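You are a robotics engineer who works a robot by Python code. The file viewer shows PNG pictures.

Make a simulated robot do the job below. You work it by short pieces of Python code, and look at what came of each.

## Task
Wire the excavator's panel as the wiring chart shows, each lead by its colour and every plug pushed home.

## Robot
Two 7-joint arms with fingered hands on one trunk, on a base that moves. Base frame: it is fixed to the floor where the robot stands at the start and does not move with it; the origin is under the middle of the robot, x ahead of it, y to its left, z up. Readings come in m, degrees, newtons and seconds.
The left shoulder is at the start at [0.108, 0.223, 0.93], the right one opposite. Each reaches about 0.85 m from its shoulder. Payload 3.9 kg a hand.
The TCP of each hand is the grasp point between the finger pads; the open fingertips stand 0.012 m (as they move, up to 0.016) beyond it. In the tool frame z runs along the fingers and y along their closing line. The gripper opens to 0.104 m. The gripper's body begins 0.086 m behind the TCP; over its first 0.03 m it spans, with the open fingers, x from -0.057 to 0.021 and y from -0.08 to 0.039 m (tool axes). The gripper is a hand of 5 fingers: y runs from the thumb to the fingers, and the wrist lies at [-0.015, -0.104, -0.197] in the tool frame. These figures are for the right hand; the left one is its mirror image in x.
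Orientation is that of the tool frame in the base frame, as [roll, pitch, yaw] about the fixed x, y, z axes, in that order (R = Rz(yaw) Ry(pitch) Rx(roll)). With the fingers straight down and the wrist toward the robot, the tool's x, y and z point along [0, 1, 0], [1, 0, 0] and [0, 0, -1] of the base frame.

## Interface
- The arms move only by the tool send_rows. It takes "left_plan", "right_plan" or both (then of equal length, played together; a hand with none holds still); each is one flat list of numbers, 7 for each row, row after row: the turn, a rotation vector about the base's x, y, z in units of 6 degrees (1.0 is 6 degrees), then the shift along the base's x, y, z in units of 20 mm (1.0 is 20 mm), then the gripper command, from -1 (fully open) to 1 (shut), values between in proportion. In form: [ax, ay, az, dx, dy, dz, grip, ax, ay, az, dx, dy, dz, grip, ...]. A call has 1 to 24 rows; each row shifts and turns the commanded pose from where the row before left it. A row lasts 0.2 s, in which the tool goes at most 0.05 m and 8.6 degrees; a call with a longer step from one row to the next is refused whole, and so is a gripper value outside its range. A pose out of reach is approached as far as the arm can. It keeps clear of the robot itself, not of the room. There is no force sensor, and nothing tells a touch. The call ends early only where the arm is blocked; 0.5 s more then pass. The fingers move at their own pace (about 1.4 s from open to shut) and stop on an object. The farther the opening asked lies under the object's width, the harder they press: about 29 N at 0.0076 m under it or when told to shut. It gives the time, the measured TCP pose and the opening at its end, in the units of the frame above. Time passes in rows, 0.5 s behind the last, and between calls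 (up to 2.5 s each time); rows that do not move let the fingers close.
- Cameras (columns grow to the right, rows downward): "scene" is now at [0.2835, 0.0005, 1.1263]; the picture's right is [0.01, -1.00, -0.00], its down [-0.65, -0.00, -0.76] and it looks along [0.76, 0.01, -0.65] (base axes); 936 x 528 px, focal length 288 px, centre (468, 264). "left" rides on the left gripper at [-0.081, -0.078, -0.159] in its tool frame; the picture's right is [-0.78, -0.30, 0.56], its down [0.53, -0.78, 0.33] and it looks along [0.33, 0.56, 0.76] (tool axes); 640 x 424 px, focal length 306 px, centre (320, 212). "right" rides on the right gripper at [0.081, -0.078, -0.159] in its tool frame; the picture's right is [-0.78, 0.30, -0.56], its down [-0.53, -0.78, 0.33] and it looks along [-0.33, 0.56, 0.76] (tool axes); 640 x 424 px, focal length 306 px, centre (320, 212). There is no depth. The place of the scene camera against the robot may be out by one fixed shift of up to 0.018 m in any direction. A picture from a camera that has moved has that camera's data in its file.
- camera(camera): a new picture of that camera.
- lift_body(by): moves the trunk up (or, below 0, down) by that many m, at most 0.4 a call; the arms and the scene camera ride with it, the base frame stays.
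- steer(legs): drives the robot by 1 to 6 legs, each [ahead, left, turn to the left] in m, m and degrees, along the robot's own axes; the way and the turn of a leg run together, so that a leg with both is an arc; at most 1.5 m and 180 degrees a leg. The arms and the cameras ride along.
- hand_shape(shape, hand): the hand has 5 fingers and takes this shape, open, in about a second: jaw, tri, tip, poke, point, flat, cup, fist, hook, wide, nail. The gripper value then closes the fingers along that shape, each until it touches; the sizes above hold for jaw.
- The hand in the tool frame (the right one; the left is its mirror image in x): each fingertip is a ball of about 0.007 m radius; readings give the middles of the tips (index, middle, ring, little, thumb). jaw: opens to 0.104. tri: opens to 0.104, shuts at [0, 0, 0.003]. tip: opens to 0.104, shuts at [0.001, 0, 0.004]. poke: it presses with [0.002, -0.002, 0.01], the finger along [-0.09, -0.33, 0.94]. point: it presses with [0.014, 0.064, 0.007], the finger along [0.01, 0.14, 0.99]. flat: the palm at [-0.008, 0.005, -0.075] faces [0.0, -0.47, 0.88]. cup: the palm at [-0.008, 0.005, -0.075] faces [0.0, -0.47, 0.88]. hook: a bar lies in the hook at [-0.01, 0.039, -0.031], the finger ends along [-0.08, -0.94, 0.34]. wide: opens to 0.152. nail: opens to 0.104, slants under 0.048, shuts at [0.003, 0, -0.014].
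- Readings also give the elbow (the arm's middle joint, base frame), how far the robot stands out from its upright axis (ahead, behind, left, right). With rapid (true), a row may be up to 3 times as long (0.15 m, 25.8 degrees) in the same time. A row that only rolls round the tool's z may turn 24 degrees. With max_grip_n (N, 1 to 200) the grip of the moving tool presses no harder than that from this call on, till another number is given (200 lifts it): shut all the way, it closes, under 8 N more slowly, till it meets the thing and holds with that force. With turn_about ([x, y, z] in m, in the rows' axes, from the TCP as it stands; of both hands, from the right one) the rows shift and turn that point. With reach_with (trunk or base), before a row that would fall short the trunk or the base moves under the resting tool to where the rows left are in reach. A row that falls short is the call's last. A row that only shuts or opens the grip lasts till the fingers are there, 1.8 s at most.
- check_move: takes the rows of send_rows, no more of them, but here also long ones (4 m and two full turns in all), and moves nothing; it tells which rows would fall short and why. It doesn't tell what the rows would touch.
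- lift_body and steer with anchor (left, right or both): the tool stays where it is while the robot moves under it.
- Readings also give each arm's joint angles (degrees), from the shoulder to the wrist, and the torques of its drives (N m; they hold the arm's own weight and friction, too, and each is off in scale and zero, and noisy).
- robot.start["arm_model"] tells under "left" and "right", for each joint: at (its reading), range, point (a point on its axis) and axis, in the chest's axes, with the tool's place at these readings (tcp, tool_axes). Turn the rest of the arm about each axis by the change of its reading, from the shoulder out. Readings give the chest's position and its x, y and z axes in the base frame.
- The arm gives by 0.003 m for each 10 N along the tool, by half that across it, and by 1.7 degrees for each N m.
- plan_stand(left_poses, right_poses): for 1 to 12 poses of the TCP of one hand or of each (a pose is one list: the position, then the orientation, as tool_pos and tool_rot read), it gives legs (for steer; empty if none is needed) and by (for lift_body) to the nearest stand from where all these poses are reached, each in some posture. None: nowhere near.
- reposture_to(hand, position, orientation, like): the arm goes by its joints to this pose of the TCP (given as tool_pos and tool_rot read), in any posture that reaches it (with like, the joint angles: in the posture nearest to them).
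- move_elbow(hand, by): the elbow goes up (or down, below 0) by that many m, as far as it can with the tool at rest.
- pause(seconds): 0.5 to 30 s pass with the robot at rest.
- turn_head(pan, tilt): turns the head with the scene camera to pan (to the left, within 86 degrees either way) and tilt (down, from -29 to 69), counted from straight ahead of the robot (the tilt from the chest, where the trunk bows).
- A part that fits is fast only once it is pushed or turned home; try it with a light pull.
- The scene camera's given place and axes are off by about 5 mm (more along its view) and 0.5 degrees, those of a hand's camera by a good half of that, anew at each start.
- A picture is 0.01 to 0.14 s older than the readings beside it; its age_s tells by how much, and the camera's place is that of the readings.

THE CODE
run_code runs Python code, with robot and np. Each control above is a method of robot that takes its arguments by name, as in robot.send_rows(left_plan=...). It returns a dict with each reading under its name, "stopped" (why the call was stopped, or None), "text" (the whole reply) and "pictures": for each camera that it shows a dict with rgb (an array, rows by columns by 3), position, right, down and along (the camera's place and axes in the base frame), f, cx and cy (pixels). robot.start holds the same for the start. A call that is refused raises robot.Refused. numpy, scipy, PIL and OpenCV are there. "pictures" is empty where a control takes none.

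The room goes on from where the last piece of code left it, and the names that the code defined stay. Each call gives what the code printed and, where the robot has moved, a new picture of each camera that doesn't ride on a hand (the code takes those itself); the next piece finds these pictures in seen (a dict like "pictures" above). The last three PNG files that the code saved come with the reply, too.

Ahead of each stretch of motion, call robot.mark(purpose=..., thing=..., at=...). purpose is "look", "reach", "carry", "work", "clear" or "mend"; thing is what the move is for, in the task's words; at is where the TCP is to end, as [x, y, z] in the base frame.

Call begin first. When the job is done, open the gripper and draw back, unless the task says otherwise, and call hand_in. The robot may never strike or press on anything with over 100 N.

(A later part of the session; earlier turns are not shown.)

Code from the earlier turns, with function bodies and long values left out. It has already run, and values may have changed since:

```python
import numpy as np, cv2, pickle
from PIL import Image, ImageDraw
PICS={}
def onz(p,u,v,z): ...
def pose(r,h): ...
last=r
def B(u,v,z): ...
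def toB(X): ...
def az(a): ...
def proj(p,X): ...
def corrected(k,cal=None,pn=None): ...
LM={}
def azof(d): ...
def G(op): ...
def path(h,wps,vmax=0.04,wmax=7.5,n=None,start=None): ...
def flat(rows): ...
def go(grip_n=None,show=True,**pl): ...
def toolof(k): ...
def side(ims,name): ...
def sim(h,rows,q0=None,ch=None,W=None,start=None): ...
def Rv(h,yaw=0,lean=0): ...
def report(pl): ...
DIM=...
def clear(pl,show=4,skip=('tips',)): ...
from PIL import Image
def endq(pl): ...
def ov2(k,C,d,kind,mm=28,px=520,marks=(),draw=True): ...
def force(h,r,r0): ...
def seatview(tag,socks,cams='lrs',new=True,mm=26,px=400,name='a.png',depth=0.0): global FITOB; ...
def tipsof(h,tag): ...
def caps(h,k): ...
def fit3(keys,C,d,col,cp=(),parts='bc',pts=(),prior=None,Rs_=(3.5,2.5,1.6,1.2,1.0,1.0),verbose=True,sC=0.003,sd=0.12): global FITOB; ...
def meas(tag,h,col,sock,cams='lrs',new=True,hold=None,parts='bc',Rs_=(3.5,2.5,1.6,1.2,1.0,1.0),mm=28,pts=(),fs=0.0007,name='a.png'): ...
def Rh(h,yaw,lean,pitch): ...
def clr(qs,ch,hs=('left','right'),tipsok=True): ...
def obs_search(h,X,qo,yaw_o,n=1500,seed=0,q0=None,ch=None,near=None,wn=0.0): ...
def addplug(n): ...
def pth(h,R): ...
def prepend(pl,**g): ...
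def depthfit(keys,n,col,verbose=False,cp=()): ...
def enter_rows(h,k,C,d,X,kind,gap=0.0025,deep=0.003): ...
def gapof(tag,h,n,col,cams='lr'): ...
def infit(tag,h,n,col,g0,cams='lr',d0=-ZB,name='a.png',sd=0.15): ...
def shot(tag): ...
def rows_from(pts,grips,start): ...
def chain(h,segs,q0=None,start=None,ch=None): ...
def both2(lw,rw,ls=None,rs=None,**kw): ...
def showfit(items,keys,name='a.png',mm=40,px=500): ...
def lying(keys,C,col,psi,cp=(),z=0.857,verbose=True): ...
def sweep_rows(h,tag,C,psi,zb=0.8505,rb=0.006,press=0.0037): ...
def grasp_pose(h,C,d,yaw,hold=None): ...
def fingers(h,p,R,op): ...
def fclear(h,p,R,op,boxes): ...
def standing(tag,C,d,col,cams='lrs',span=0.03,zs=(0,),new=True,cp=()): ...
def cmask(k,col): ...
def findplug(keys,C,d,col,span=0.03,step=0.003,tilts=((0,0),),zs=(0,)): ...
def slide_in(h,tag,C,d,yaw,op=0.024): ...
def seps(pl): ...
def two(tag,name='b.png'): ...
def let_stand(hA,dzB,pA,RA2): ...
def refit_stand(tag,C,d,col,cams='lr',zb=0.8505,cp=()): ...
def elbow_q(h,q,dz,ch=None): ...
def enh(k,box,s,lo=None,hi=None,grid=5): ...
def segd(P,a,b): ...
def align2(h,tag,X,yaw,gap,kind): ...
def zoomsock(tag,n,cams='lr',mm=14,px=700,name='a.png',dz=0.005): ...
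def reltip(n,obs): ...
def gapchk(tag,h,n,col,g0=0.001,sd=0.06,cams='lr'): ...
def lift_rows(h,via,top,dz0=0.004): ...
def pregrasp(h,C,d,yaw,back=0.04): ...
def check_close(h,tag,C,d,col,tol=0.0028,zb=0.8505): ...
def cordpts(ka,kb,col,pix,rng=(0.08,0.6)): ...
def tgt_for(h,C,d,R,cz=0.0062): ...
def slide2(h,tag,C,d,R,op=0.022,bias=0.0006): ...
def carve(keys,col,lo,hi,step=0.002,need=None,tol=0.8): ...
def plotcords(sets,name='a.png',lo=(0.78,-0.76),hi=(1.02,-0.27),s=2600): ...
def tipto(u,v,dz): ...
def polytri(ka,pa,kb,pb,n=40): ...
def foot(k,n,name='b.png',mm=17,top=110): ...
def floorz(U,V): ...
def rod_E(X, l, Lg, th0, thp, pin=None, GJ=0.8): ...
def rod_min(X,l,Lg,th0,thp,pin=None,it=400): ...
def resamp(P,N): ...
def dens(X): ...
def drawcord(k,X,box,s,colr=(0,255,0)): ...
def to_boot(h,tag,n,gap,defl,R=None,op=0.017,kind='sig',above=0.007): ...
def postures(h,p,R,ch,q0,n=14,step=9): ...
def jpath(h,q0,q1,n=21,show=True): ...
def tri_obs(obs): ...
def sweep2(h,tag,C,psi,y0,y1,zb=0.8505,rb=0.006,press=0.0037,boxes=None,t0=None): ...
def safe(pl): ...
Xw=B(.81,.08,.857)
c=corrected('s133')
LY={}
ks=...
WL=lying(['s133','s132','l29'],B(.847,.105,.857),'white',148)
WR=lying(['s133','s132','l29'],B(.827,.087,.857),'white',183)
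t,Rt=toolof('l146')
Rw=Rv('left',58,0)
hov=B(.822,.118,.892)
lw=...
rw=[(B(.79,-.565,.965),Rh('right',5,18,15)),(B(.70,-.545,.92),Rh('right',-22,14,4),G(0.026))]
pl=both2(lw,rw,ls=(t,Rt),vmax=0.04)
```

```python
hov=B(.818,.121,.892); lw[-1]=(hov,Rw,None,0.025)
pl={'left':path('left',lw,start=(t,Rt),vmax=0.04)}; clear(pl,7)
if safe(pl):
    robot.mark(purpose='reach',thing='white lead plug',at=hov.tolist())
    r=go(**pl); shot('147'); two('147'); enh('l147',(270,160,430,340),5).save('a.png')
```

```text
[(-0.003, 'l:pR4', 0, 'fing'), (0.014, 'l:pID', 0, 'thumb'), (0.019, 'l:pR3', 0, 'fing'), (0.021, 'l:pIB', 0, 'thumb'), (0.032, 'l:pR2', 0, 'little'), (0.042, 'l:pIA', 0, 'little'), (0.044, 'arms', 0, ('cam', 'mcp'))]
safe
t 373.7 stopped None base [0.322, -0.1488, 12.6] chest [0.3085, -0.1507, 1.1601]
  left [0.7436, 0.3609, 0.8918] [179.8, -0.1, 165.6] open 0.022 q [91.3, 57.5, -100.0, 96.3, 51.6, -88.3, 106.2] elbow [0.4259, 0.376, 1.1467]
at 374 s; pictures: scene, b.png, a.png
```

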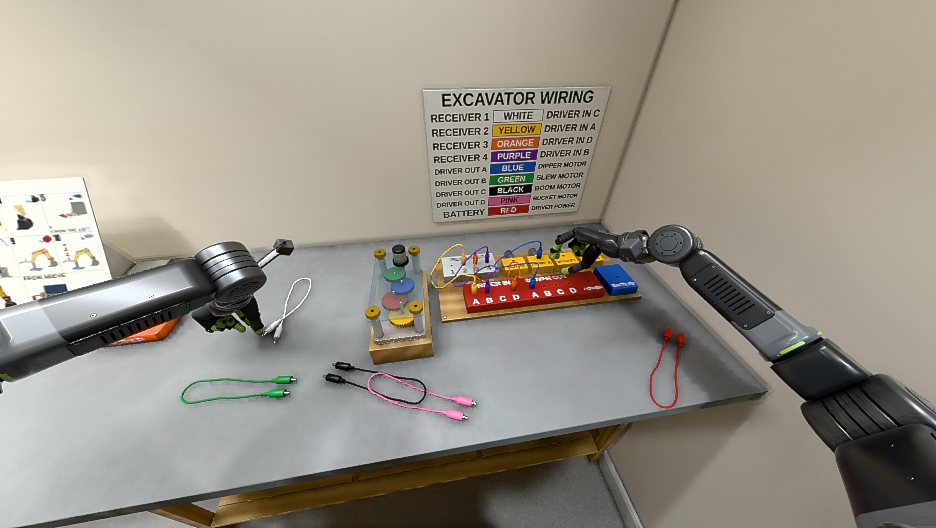

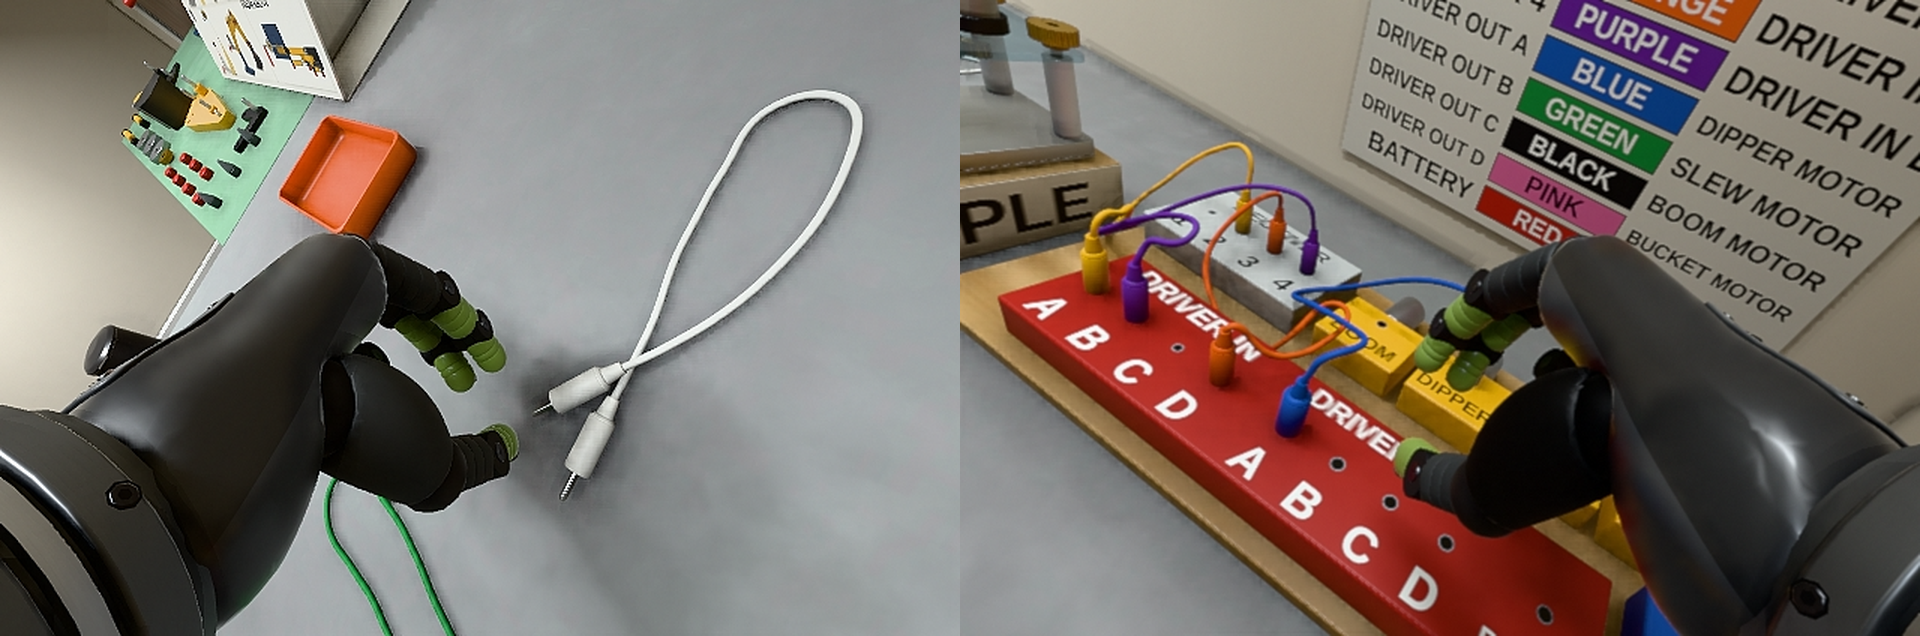

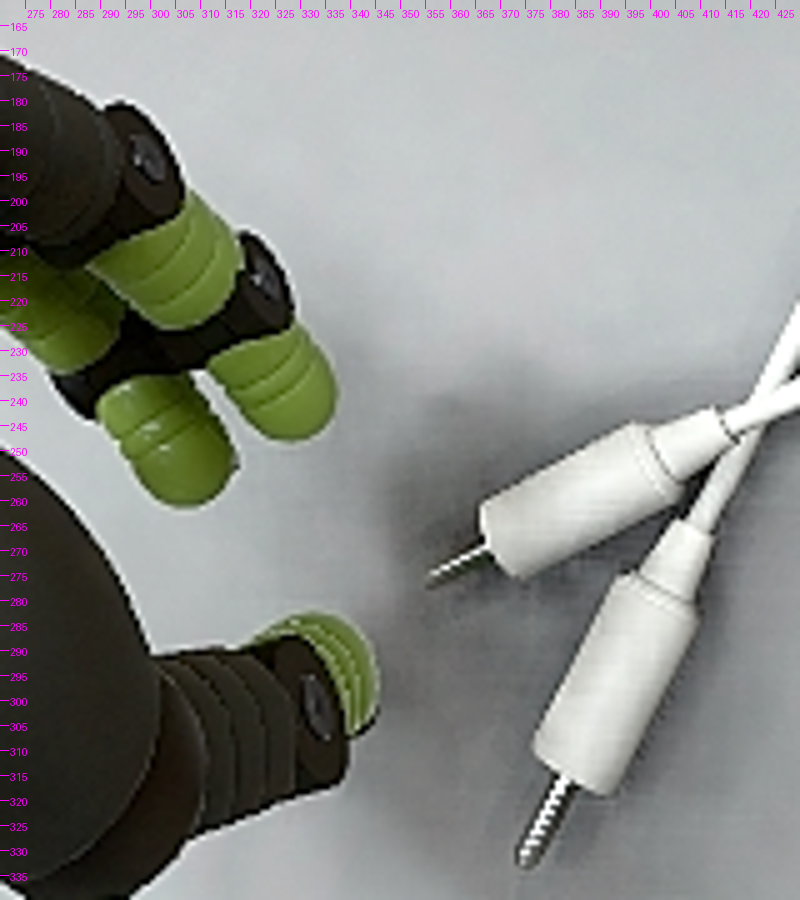

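```python
c=corrected('l147')
def two_pt(c,tip,boot,kind='sig',z=0.8565):
    a,b=onz(c,*tip,z),onz(c,*boot,z); D=DIM[kind]; d=(a-b)/np.linalg.norm(a-b); L=D['lp']+D['lb']+D['lc']; print('length',np.linalg.norm(a-b).round(4),L)
    return (a+b)/2-d*(L/2-D['lc']-D['lb']/2),d
CL,dL=two_pt(c,(356,276),(413.5,244.5)); CR,dR=two_pt(c,(375,332.5),(408.5,265.5))
print(toB(CL),azof(dL),toB(CR),azof(dR))
side([ov2('l147',CL,dL,'sig',mm=45,px=600),ov2('l147',CR,dR,'sig',mm=45,px=600)],'a.png')
```

```text
length 0.0469 0.0502
length 0.0488 0.0502
[0.842  0.1036 0.8565] 147.27535716819693 [0.8239 0.0864 0.8565] -176.29231560660386
at 374 s; pictures: a.png
```

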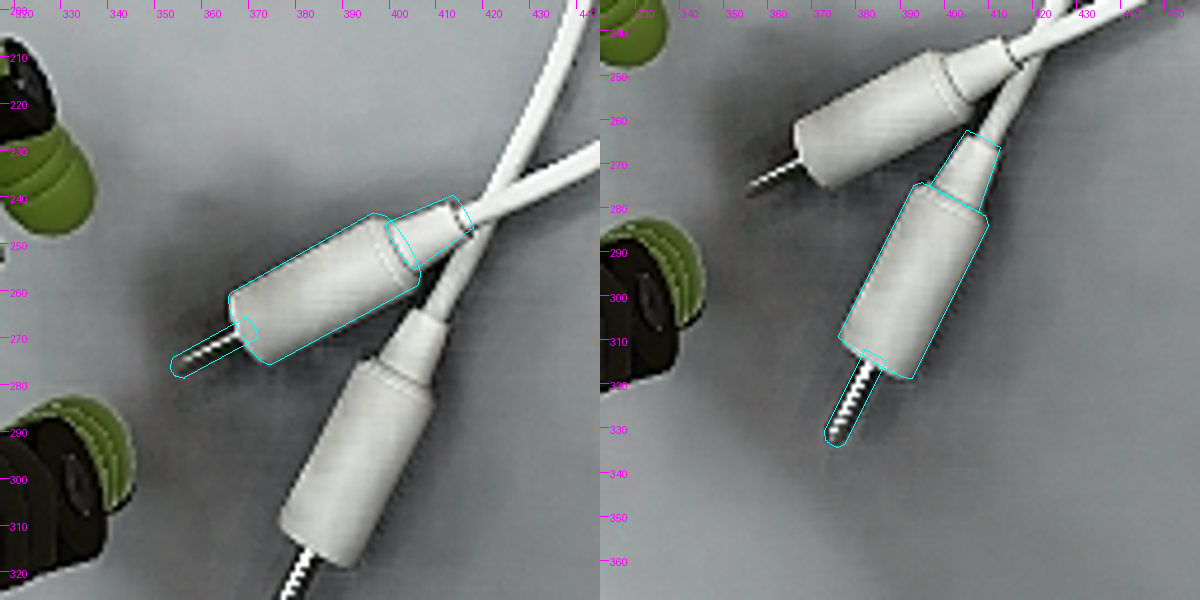

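```python
def sweep3(h,tag,C,psi,yaw,pts,zb=0.8505,press=0.0037):
    """pts: thumb-ball places (along pin, toward fingers, height over the final one, opening, speed)"""
    t,R=toolof(h[0]+tag); f=az(psi); n=az(psi+90); n=n if n@az(yaw)>0 else -n; Rr=Rv(h,yaw,0); z=zb+0.0107-press; w=[]
    for a,b,dz,op,v in pts:
        p=np.array(C)+f*a+n*b+Rr[:,1]*(op/2+0.0072); p[2]=z+dz; w.append((p,Rr,G(op),v))
    return path(h,w,start=(t,R),wmax=5),w
CL=CL+dL*0.0006; psi=azof(dL); up=0.0047
rows,w=sweep3('left','147',CL,psi,psi-90,[(.021,-.0125,up+.008,.034,.014),(.021,-.0125,up+.0005,.034,.007),(.007,-.029,up+.0005,.034,.008),(.001,-.0185,up+.0005,.026,.008),(0,-.0166,up-.0005,.022,.006),(0,-.0166,0,.022,.005)])
pl={'left':rows}; report(pl); clear(pl)
if safe(pl):
    r0=last; r=go(**pl); print(force('left',r,r0),np.array(r['left_fingertips'])[[0,1,4]].tolist())
    shot('148'); t,Rt=toolof('l148'); print(toB(t))
    side([ov2('l148',CL,dL,'sig',mm=45,px=650),ov2('l148',CL,dL,'sig',mm=45,px=650,draw=False)],'a.png')
```

```text
left 9 q [  88.   52. -101.   89.   50.  -84.  107.] elbow end [0.54 0.21 1.13] minV 0.209 minZ 1.134 wrist [0.77 0.03 1.06] err 0.0 margin 28.0
[(0.05, 'l:bench', 8, 'mcp'), (0.093, 'l:gear', 8, 'cam'), (0.133, 'l:gearmotor', 8, 'cam'), (0.24, 'l:wallB', 7, 'cam')]
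safe
t 376.0 stopped None base [0.322, -0.1488, 12.6] chest [0.3073, -0.1513, 1.1573]
  left [0.7729, 0.3533, 0.8604] [-180.0, 0.4, 165.1] open 0.0201 q [89.0, 51.8, -101.7, 88.6, 51.2, -83.8, 107.0] elbow [0.4569, 0.3634, 1.1385]
(array([0. , 0.9, 2.4]), array([-0.68, -0.62, -1.46,  0.36,  0.63,  0.5 , -0.13])) [[-0.0084, 0.0126, 0.0025], [0.009, 0.0139, 0.0026], [-0.0015, -0.0082, 0.0008]]
[0.8438 0.106  0.8606]
at 376 s; pictures: scene, a.png
```

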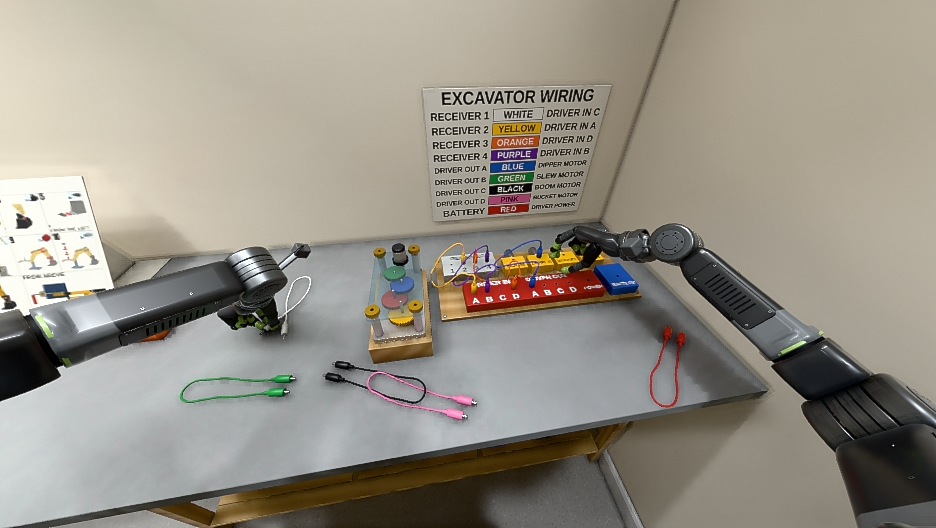

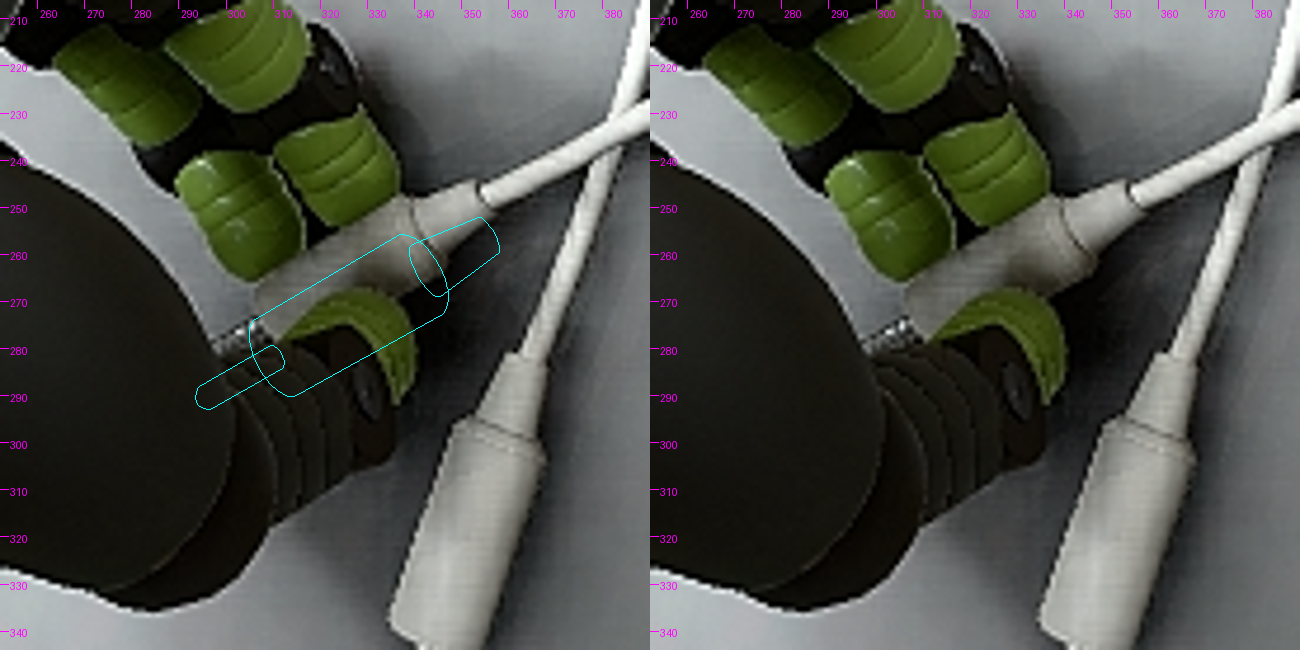

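```python
r=go(grip_n=7,left=np.array([[0,0,0,0,0,0,1.0]])); print(force('left',r,r0),np.array(r['left_fingertips'])[[0,1,4]].tolist())
a=np.zeros((5,7)); a[:,5]=np.array([2.5,2.5,4,7,8])/20; a[:,6]=1
robot.mark(purpose='carry',thing='white lead',at=B(.76,-.33,1.193).tolist())
r=go(left=a); print(np.array(r['left_fingertips'])[[0,1,4]].tolist())
shot('149'); t,Rt=toolof('l149')
side([ov2('l149',t+Rt@np.array([0,-0.002,0.004]),Rt[:,0],'sig',mm=40,px=650),enh('s149',(215,290,305,360),9)],'a.png')
```

```text
t 376.7 stopped None base [0.322, -0.1488, 12.6] chest [0.3074, -0.1512, 1.1573]
  left [0.7732, 0.3535, 0.8607] [-180.0, 0.3, 165.1] open 0.0177 q [89.1, 51.7, -101.7, 88.6, 51.2, -83.9, 107.0] elbow [0.4569, 0.3634, 1.1385]
(array([2.2, 1.6, 1.8]), array([-0.85, -0.56, -1.81,  1.16,  0.79,  0.57, -0.04])) [[-0.0081, 0.0131, 0.0029], [0.0082, 0.0147, 0.0028], [-0.0005, -0.009, 0.0008]]
t 378.6 stopped None base [0.322, -0.1488, 12.6] chest [0.309, -0.1507, 1.1563]
  left [0.7739, 0.3522, 0.8805] [-179.7, 0.1, 164.9] open 0.0117 q [90.8, 52.5, -100.3, 89.9, 52.4, -86.2, 105.4] elbow [0.4539, 0.3616, 1.1442]
[[-0.0081, 0.0119, 0.0037], [0.008, 0.0125, 0.0041], [-0.0007, -0.0101, 0.0023]]
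at 379 s; pictures: scene, a.png
```

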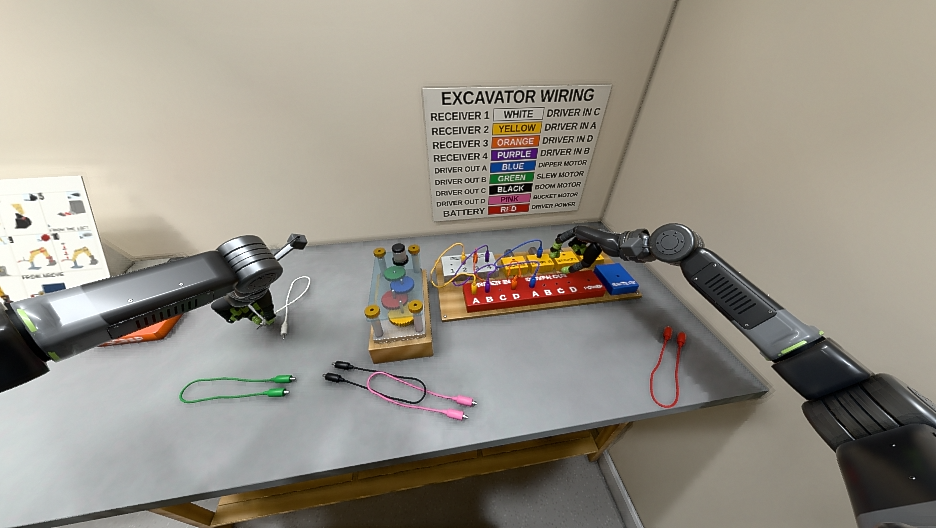

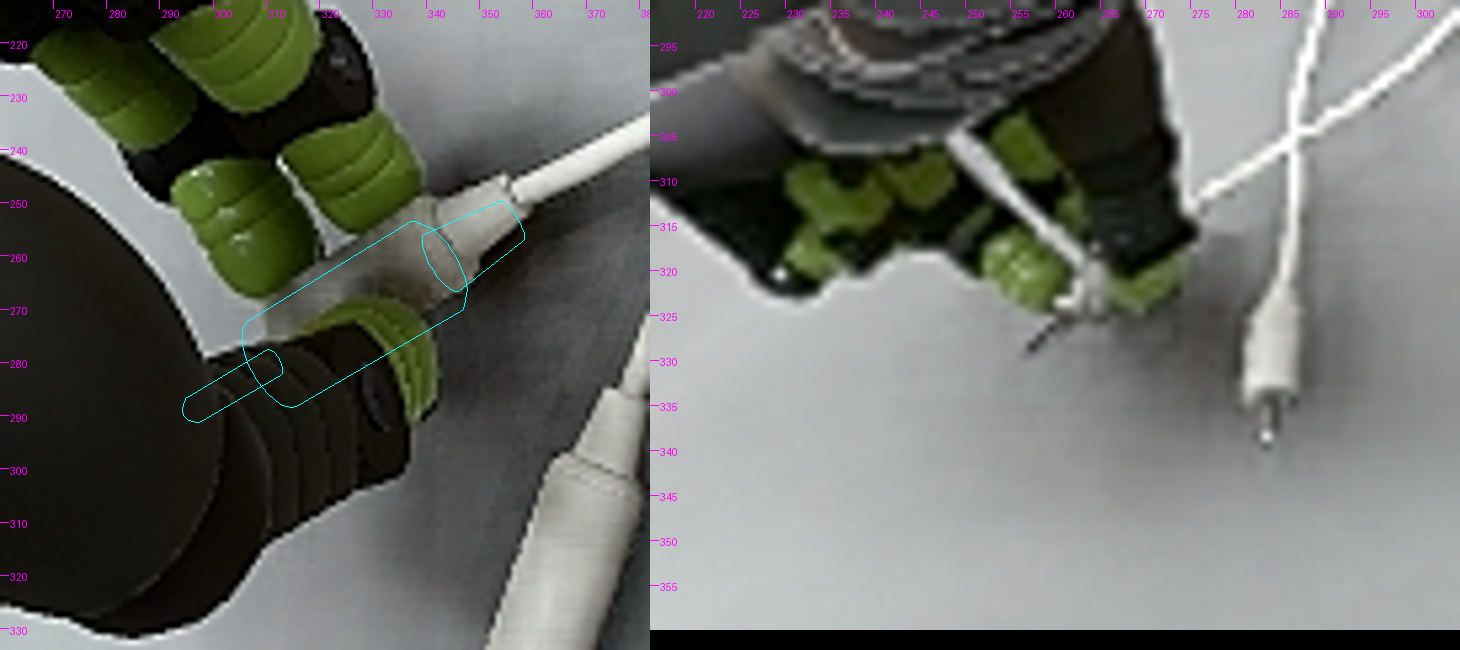

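```python
p0,R0=pose(last,'left')
lw=[(p0+B(-0.003,0,0.05),R0,1,0.014),(B(.82,.105,1.08),Rv('left',42,0),1,0.021),(B(.785,.09,1.225),Rv('left',18,0),1,0.021),(B(.715,.02,1.24),Rv('left',-12,3),1,0.022),(B(.705,-.15,1.24),Rv('left',-25,4),1,0.026),(B(.72,-.27,1.235),Rv('left',-25,4),1,0.022),(B(.765,-.31,1.21),Rv('left',-25,3),1,0.014),(B(.77,-.315,1.19),Rv('left',-25,3),1,0.008)]
rows=path('left',lw,wmax=4); rows[:,6]=1; pl={'left':rows}; report(pl); clear(pl,5)
print(np.array([x[0] for x in sim('left',rows)])[::4].round())
# the whole way, in long rows, for the robot's own test
n=len(rows); k=2; big=np.array([np.r_[rows[i:i+k,:6].sum(0),1] for i in range(0,n,k)]); print(len(big)); print(robot.check_move(left_plan=flat(big))['text'][:300])
```

```text
left 46 q [119.  16. -83.  83.  87. -80.  51.] elbow end [0.6  0.03 1.3 ] minV 0.029 minZ 1.145 wrist [ 0.68 -0.25  1.39] err 0.0 margin 13.0
[(0.08, 'l:bench', 0, 'mcp'), (0.107, 'l:gear', 0, 'cam'), (0.139, 'l:gearmotor', 0, 'cam'), (0.239, 'l:wallB', 0, 'cam'), (0.246, 'arms', 45, ('tips', 'cam'))]
[[  91.   53. -100.   90.   53.  -87.  105.]
 [  97.   55.  -98.   93.   56.  -92.  100.]
 [ 106.   58.  -94.   97.   60.  -95.   87.]
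 [ 115.   60.  -90.   97.   67.  -98.   72.]
 [ 123.   58.  -84.   92.   74. -101.   54.]
 [ 125.   61.  -80.   95.   83. -100.   44.]
 [ 125.   63.  -76.  101.   93.  -98.   37.]
 [ 124.   56.  -75.  104.   97.  -94.   41.]
 [ 124.   41.  -75.  102.   97.  -89.   47.]
 [ 124.   27.  -78.   95.   93.  -87.   54.]
 [ 122.   18.  -81.   84.   90.  -83.   51.]
 [ 119.   16.  -83.   82.   87.  -81.   51.]]
23
every row is in reach
left fingertips at the last pose, as now bent (base frame): [[0.838, -0.079, 1.187], [0.841, -0.063, 1.186], [0.827, -0.041, 1.255], [0.827, -0.028, 1.259], [0.817, -0.069, 1.189]]
at 379 s; pictures: scene
```

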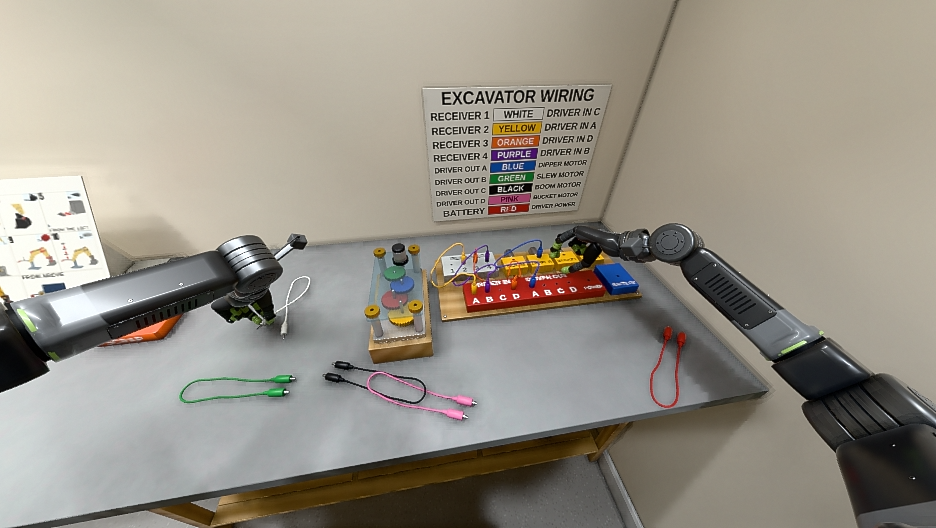

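```python
rows=path('left',lw[:4],wmax=4.2); rows[:,6]=1; print(len(rows))
r=go(left=rows); print(np.array(r['left_fingertips'])[[0,1,4]].tolist())
shot('150'); two('150')
```

```text
27
t 385.1 stopped None base [0.322, -0.1488, 12.6] chest [0.3071, -0.152, 1.1603]
  left [0.6749, 0.2334, 1.2387] [179.8, 3.1, 95.3] open 0.0118 q [124.4, 63.5, -75.6, 102.9, 95.2, -95.6, 36.0] elbow [0.3664, 0.3827, 1.2502]
[[-0.0076, 0.0132, 0.0042], [0.0093, 0.0119, 0.0036], [-0.0022, -0.009, 0.002]]
at 386 s; pictures: scene, b.png
```

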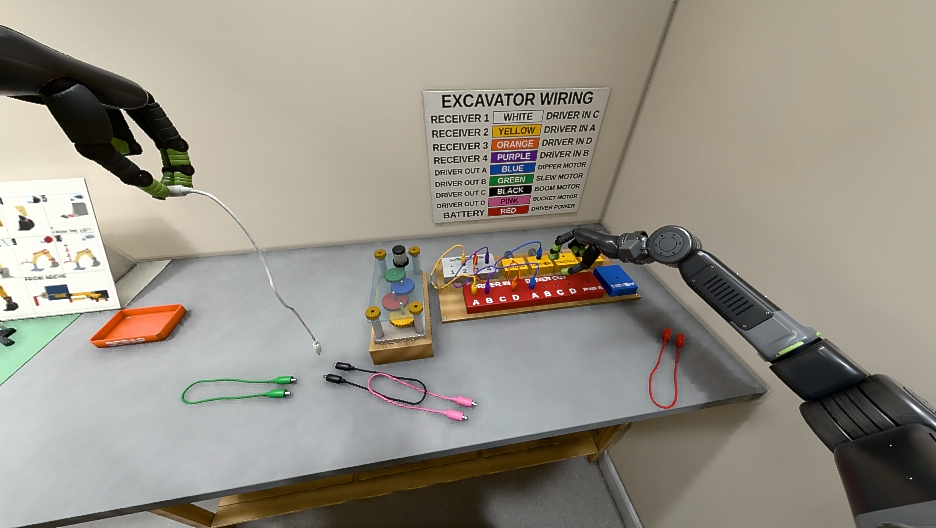

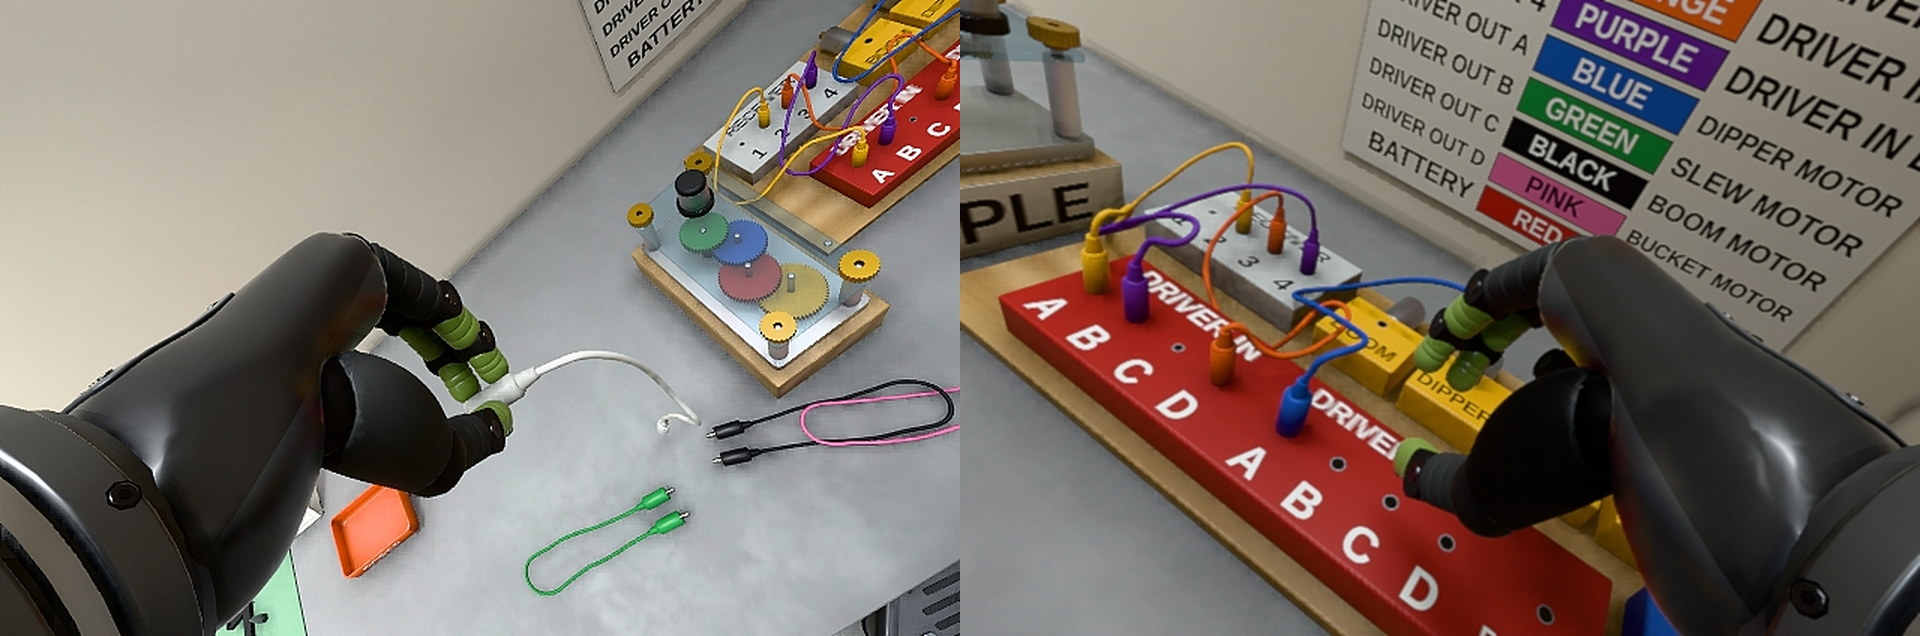

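```python
shot('151'); side([enh('l151',(410,250,490,310),7),enh('s151',(295,325,345,365),10.5)],'a.png')
Xh=tri_obs([('l150',442,283.5),('s150',317,347.5)]); t,Rt=toolof('l150'); print(toB(Xh-t))
```

```text
[ 0.7527 -0.0175  0.8822] [('l150', [-0.09, 0.68]), ('s150', [0.49, -0.4])]
[ 0.0385 -0.0392 -0.3583]
at 389 s; pictures: a.png
```

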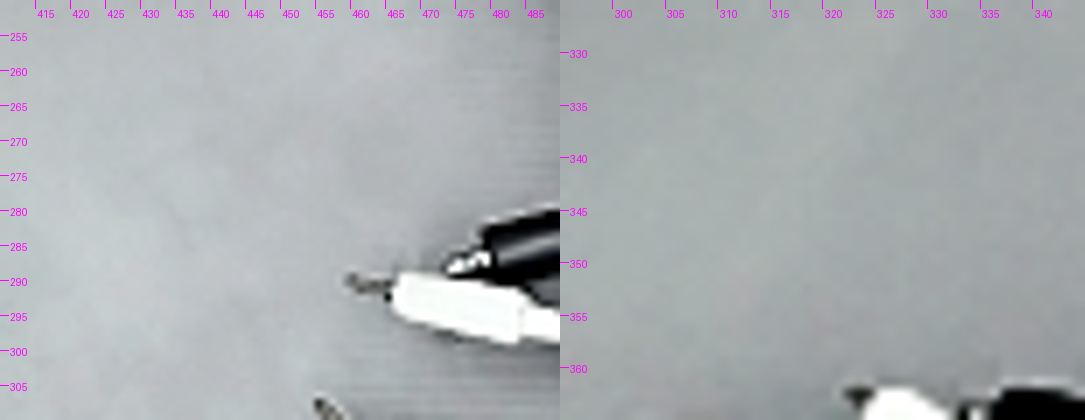

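```python
print(np.array(last['left_fingertips'])[[0,1,4]].tolist(), last['left_opening'])
two('151'); Image.fromarray(PICS['s151']['rgb']).resize((1872,1056),Image.LANCZOS).save('a.png')
side([enh('l149',(285,225,375,305),7),enh('l150',(285,225,375,305),7)],'c.png')
```

```text
[[-0.0076, 0.0132, 0.0042], [0.0093, 0.0119, 0.0036], [-0.0022, -0.009, 0.002]] 0.0118
at 389 s; pictures: b.png, a.png, c.png
```

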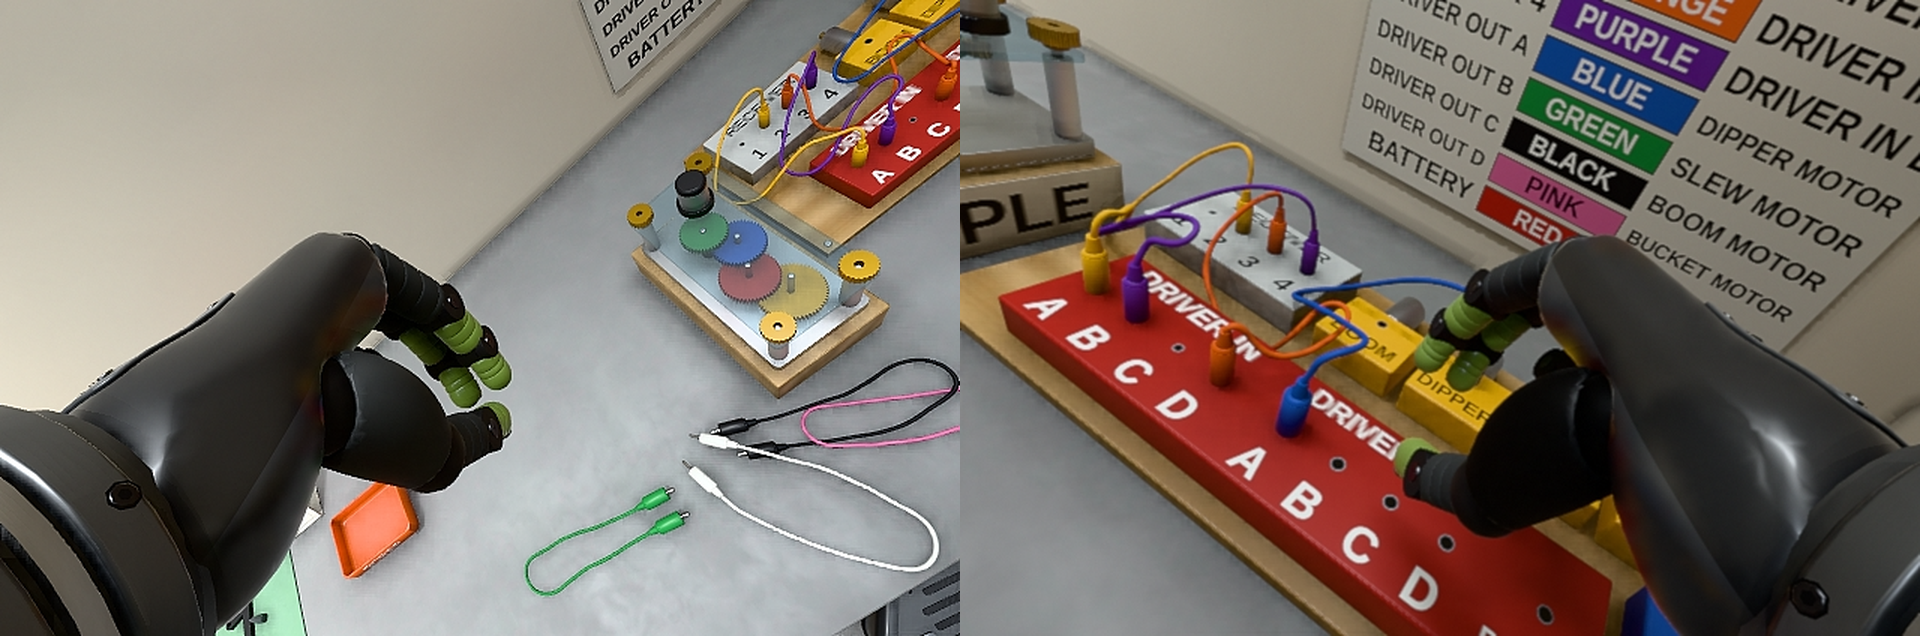

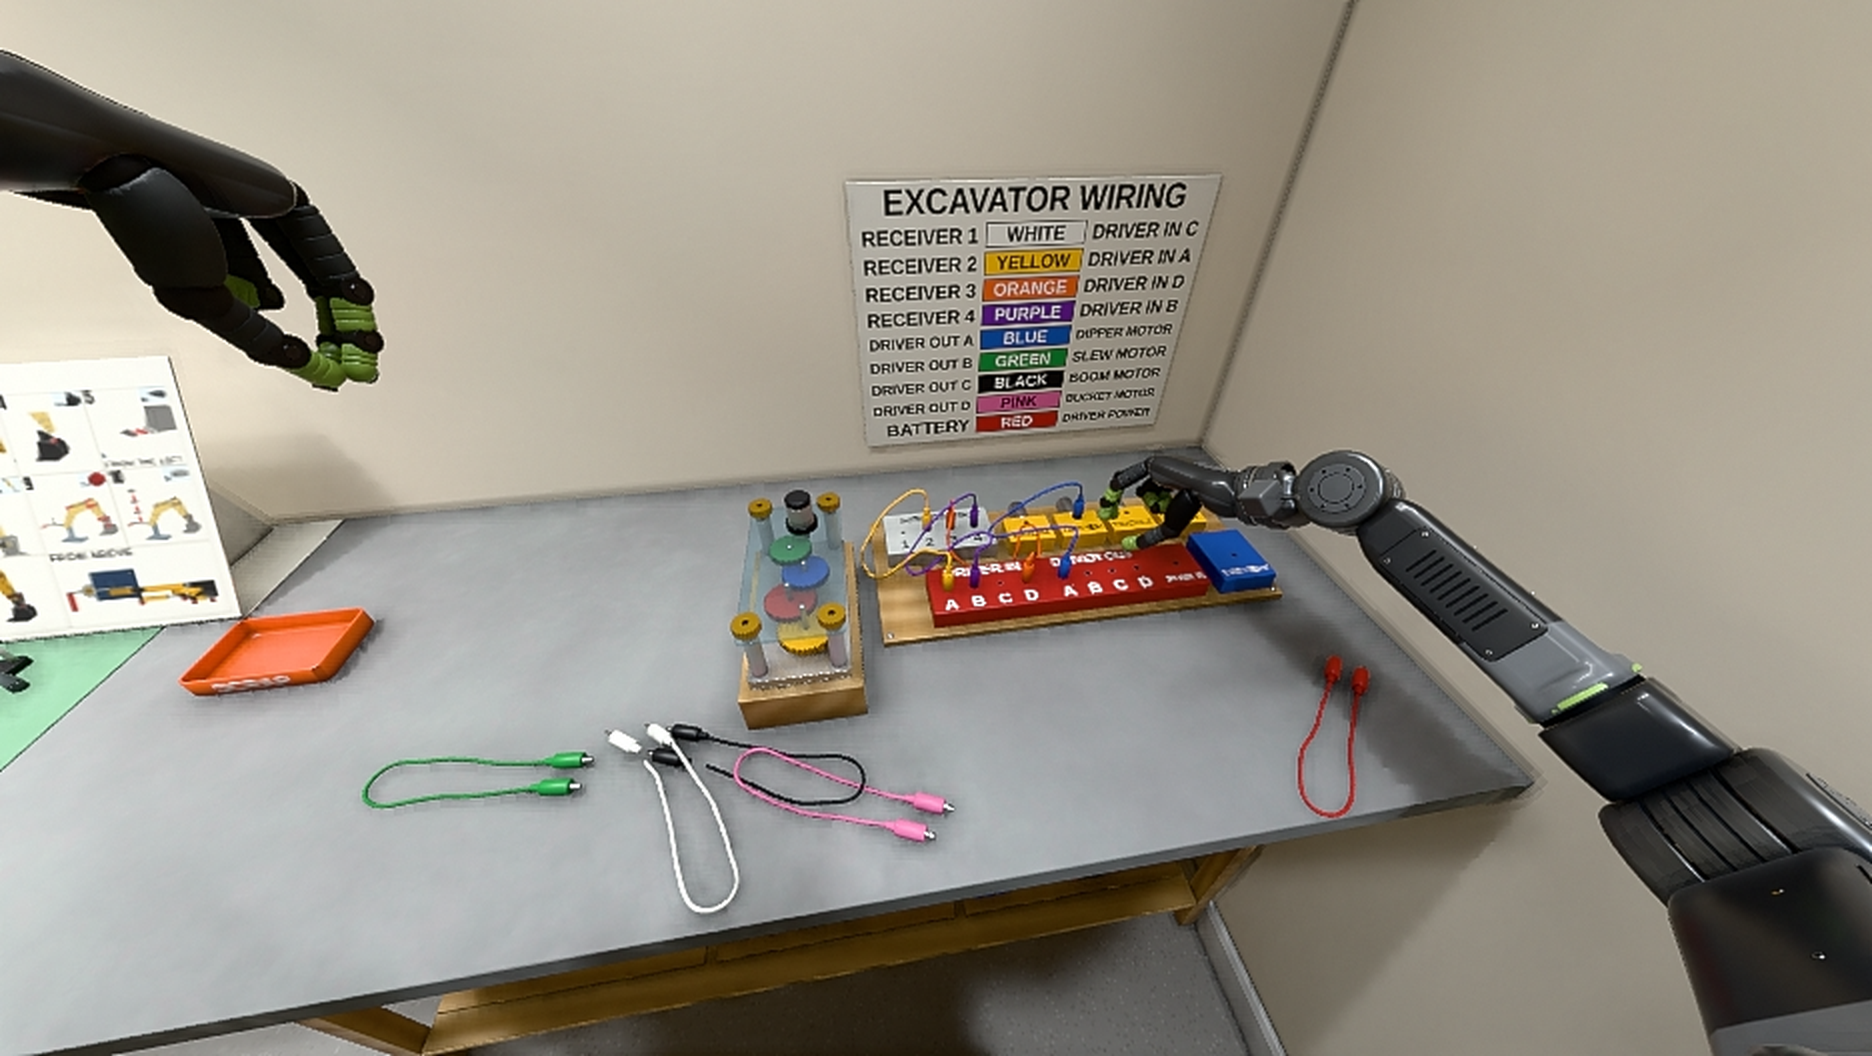

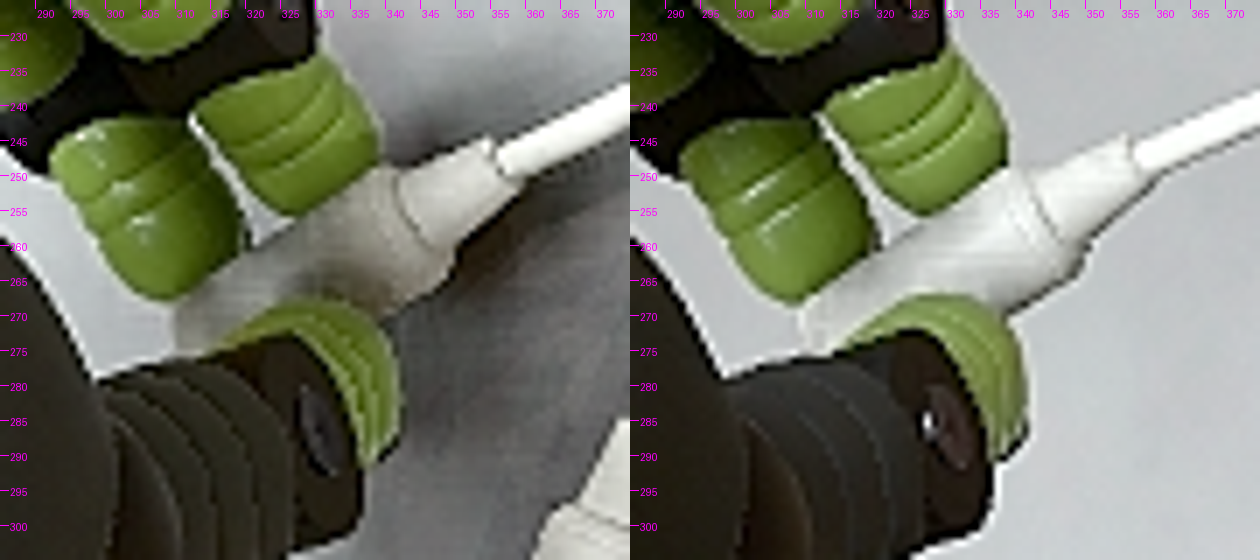

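```python
shot('152'); side([enh('s151',(295,350,385,420),7),enh('s152',(295,350,385,420),7),enh('l152',(440,265,560,358),5.25)],'a.png'); print(last['t'] if 't' in last else '')
```

```text
385.1
at 389 s; pictures: a.png
```

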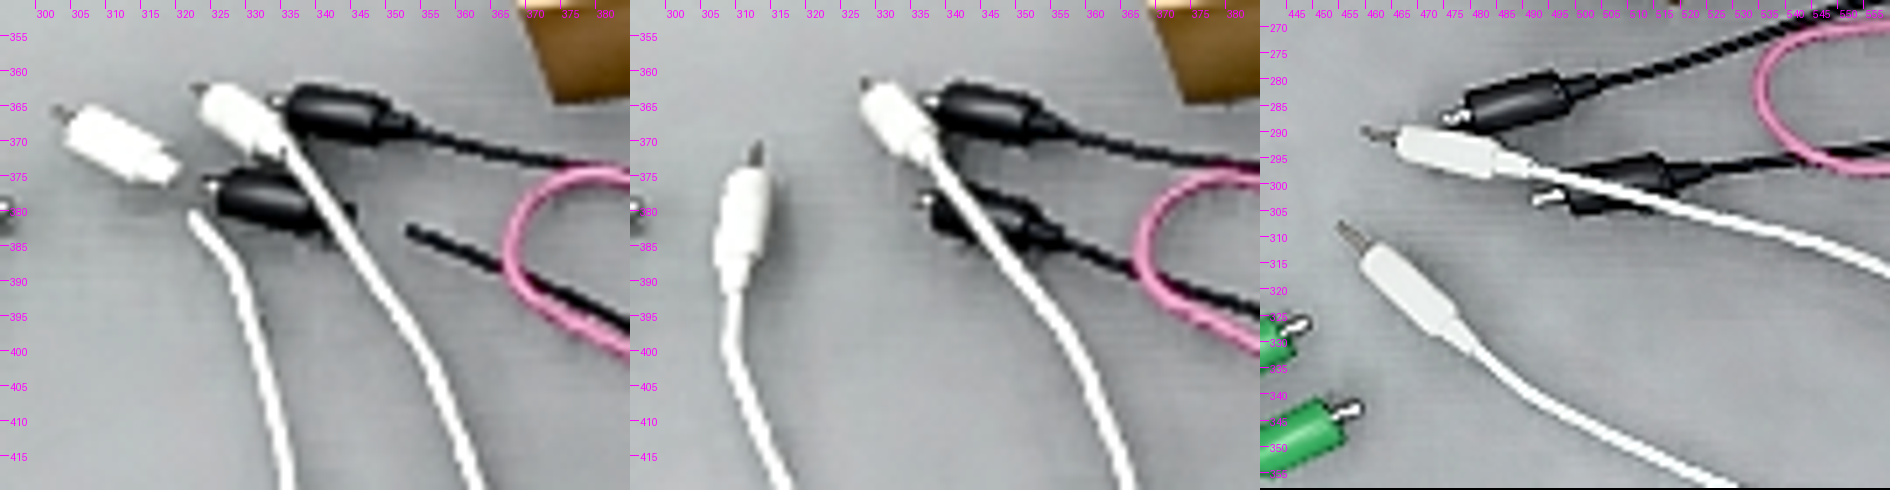

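```python
def holdview(k,h,tag,mm=30,px=600):
    t,R=toolof(h[0]+tag); c=corrected(k); T=t+tipsof(h,tag)[[0,1,4]]@R.T; u,v=proj(c,t); half=int(mm*1e-3*c['f']/((t-c['position'])@c['along'])*1.2); box=(int(u)-half,int(v)-half,int(u)+half,int(v)+half); s=px/(2*half)
    im=enh(k,box,s); dr=ImageDraw.Draw(im)
    for p in proj(c,T): x,y=(p-box[:2])*s; dr.ellipse([x-3,y-3,x+3,y+3],fill=(255,0,0))
    m=(T[:2].mean(0)+T[2])/2; dr.line([tuple((p-box[:2])*s) for p in proj(c,np.array([m-R[:,0]*0.03,m+R[:,0]*0.03]))],fill=(255,0,0))
    return im
side([holdview('s150','left','150'),holdview('s128','right','128'),holdview('s87','left','87')],'a.png')
```

```text
at 389 s; pictures: a.png
```

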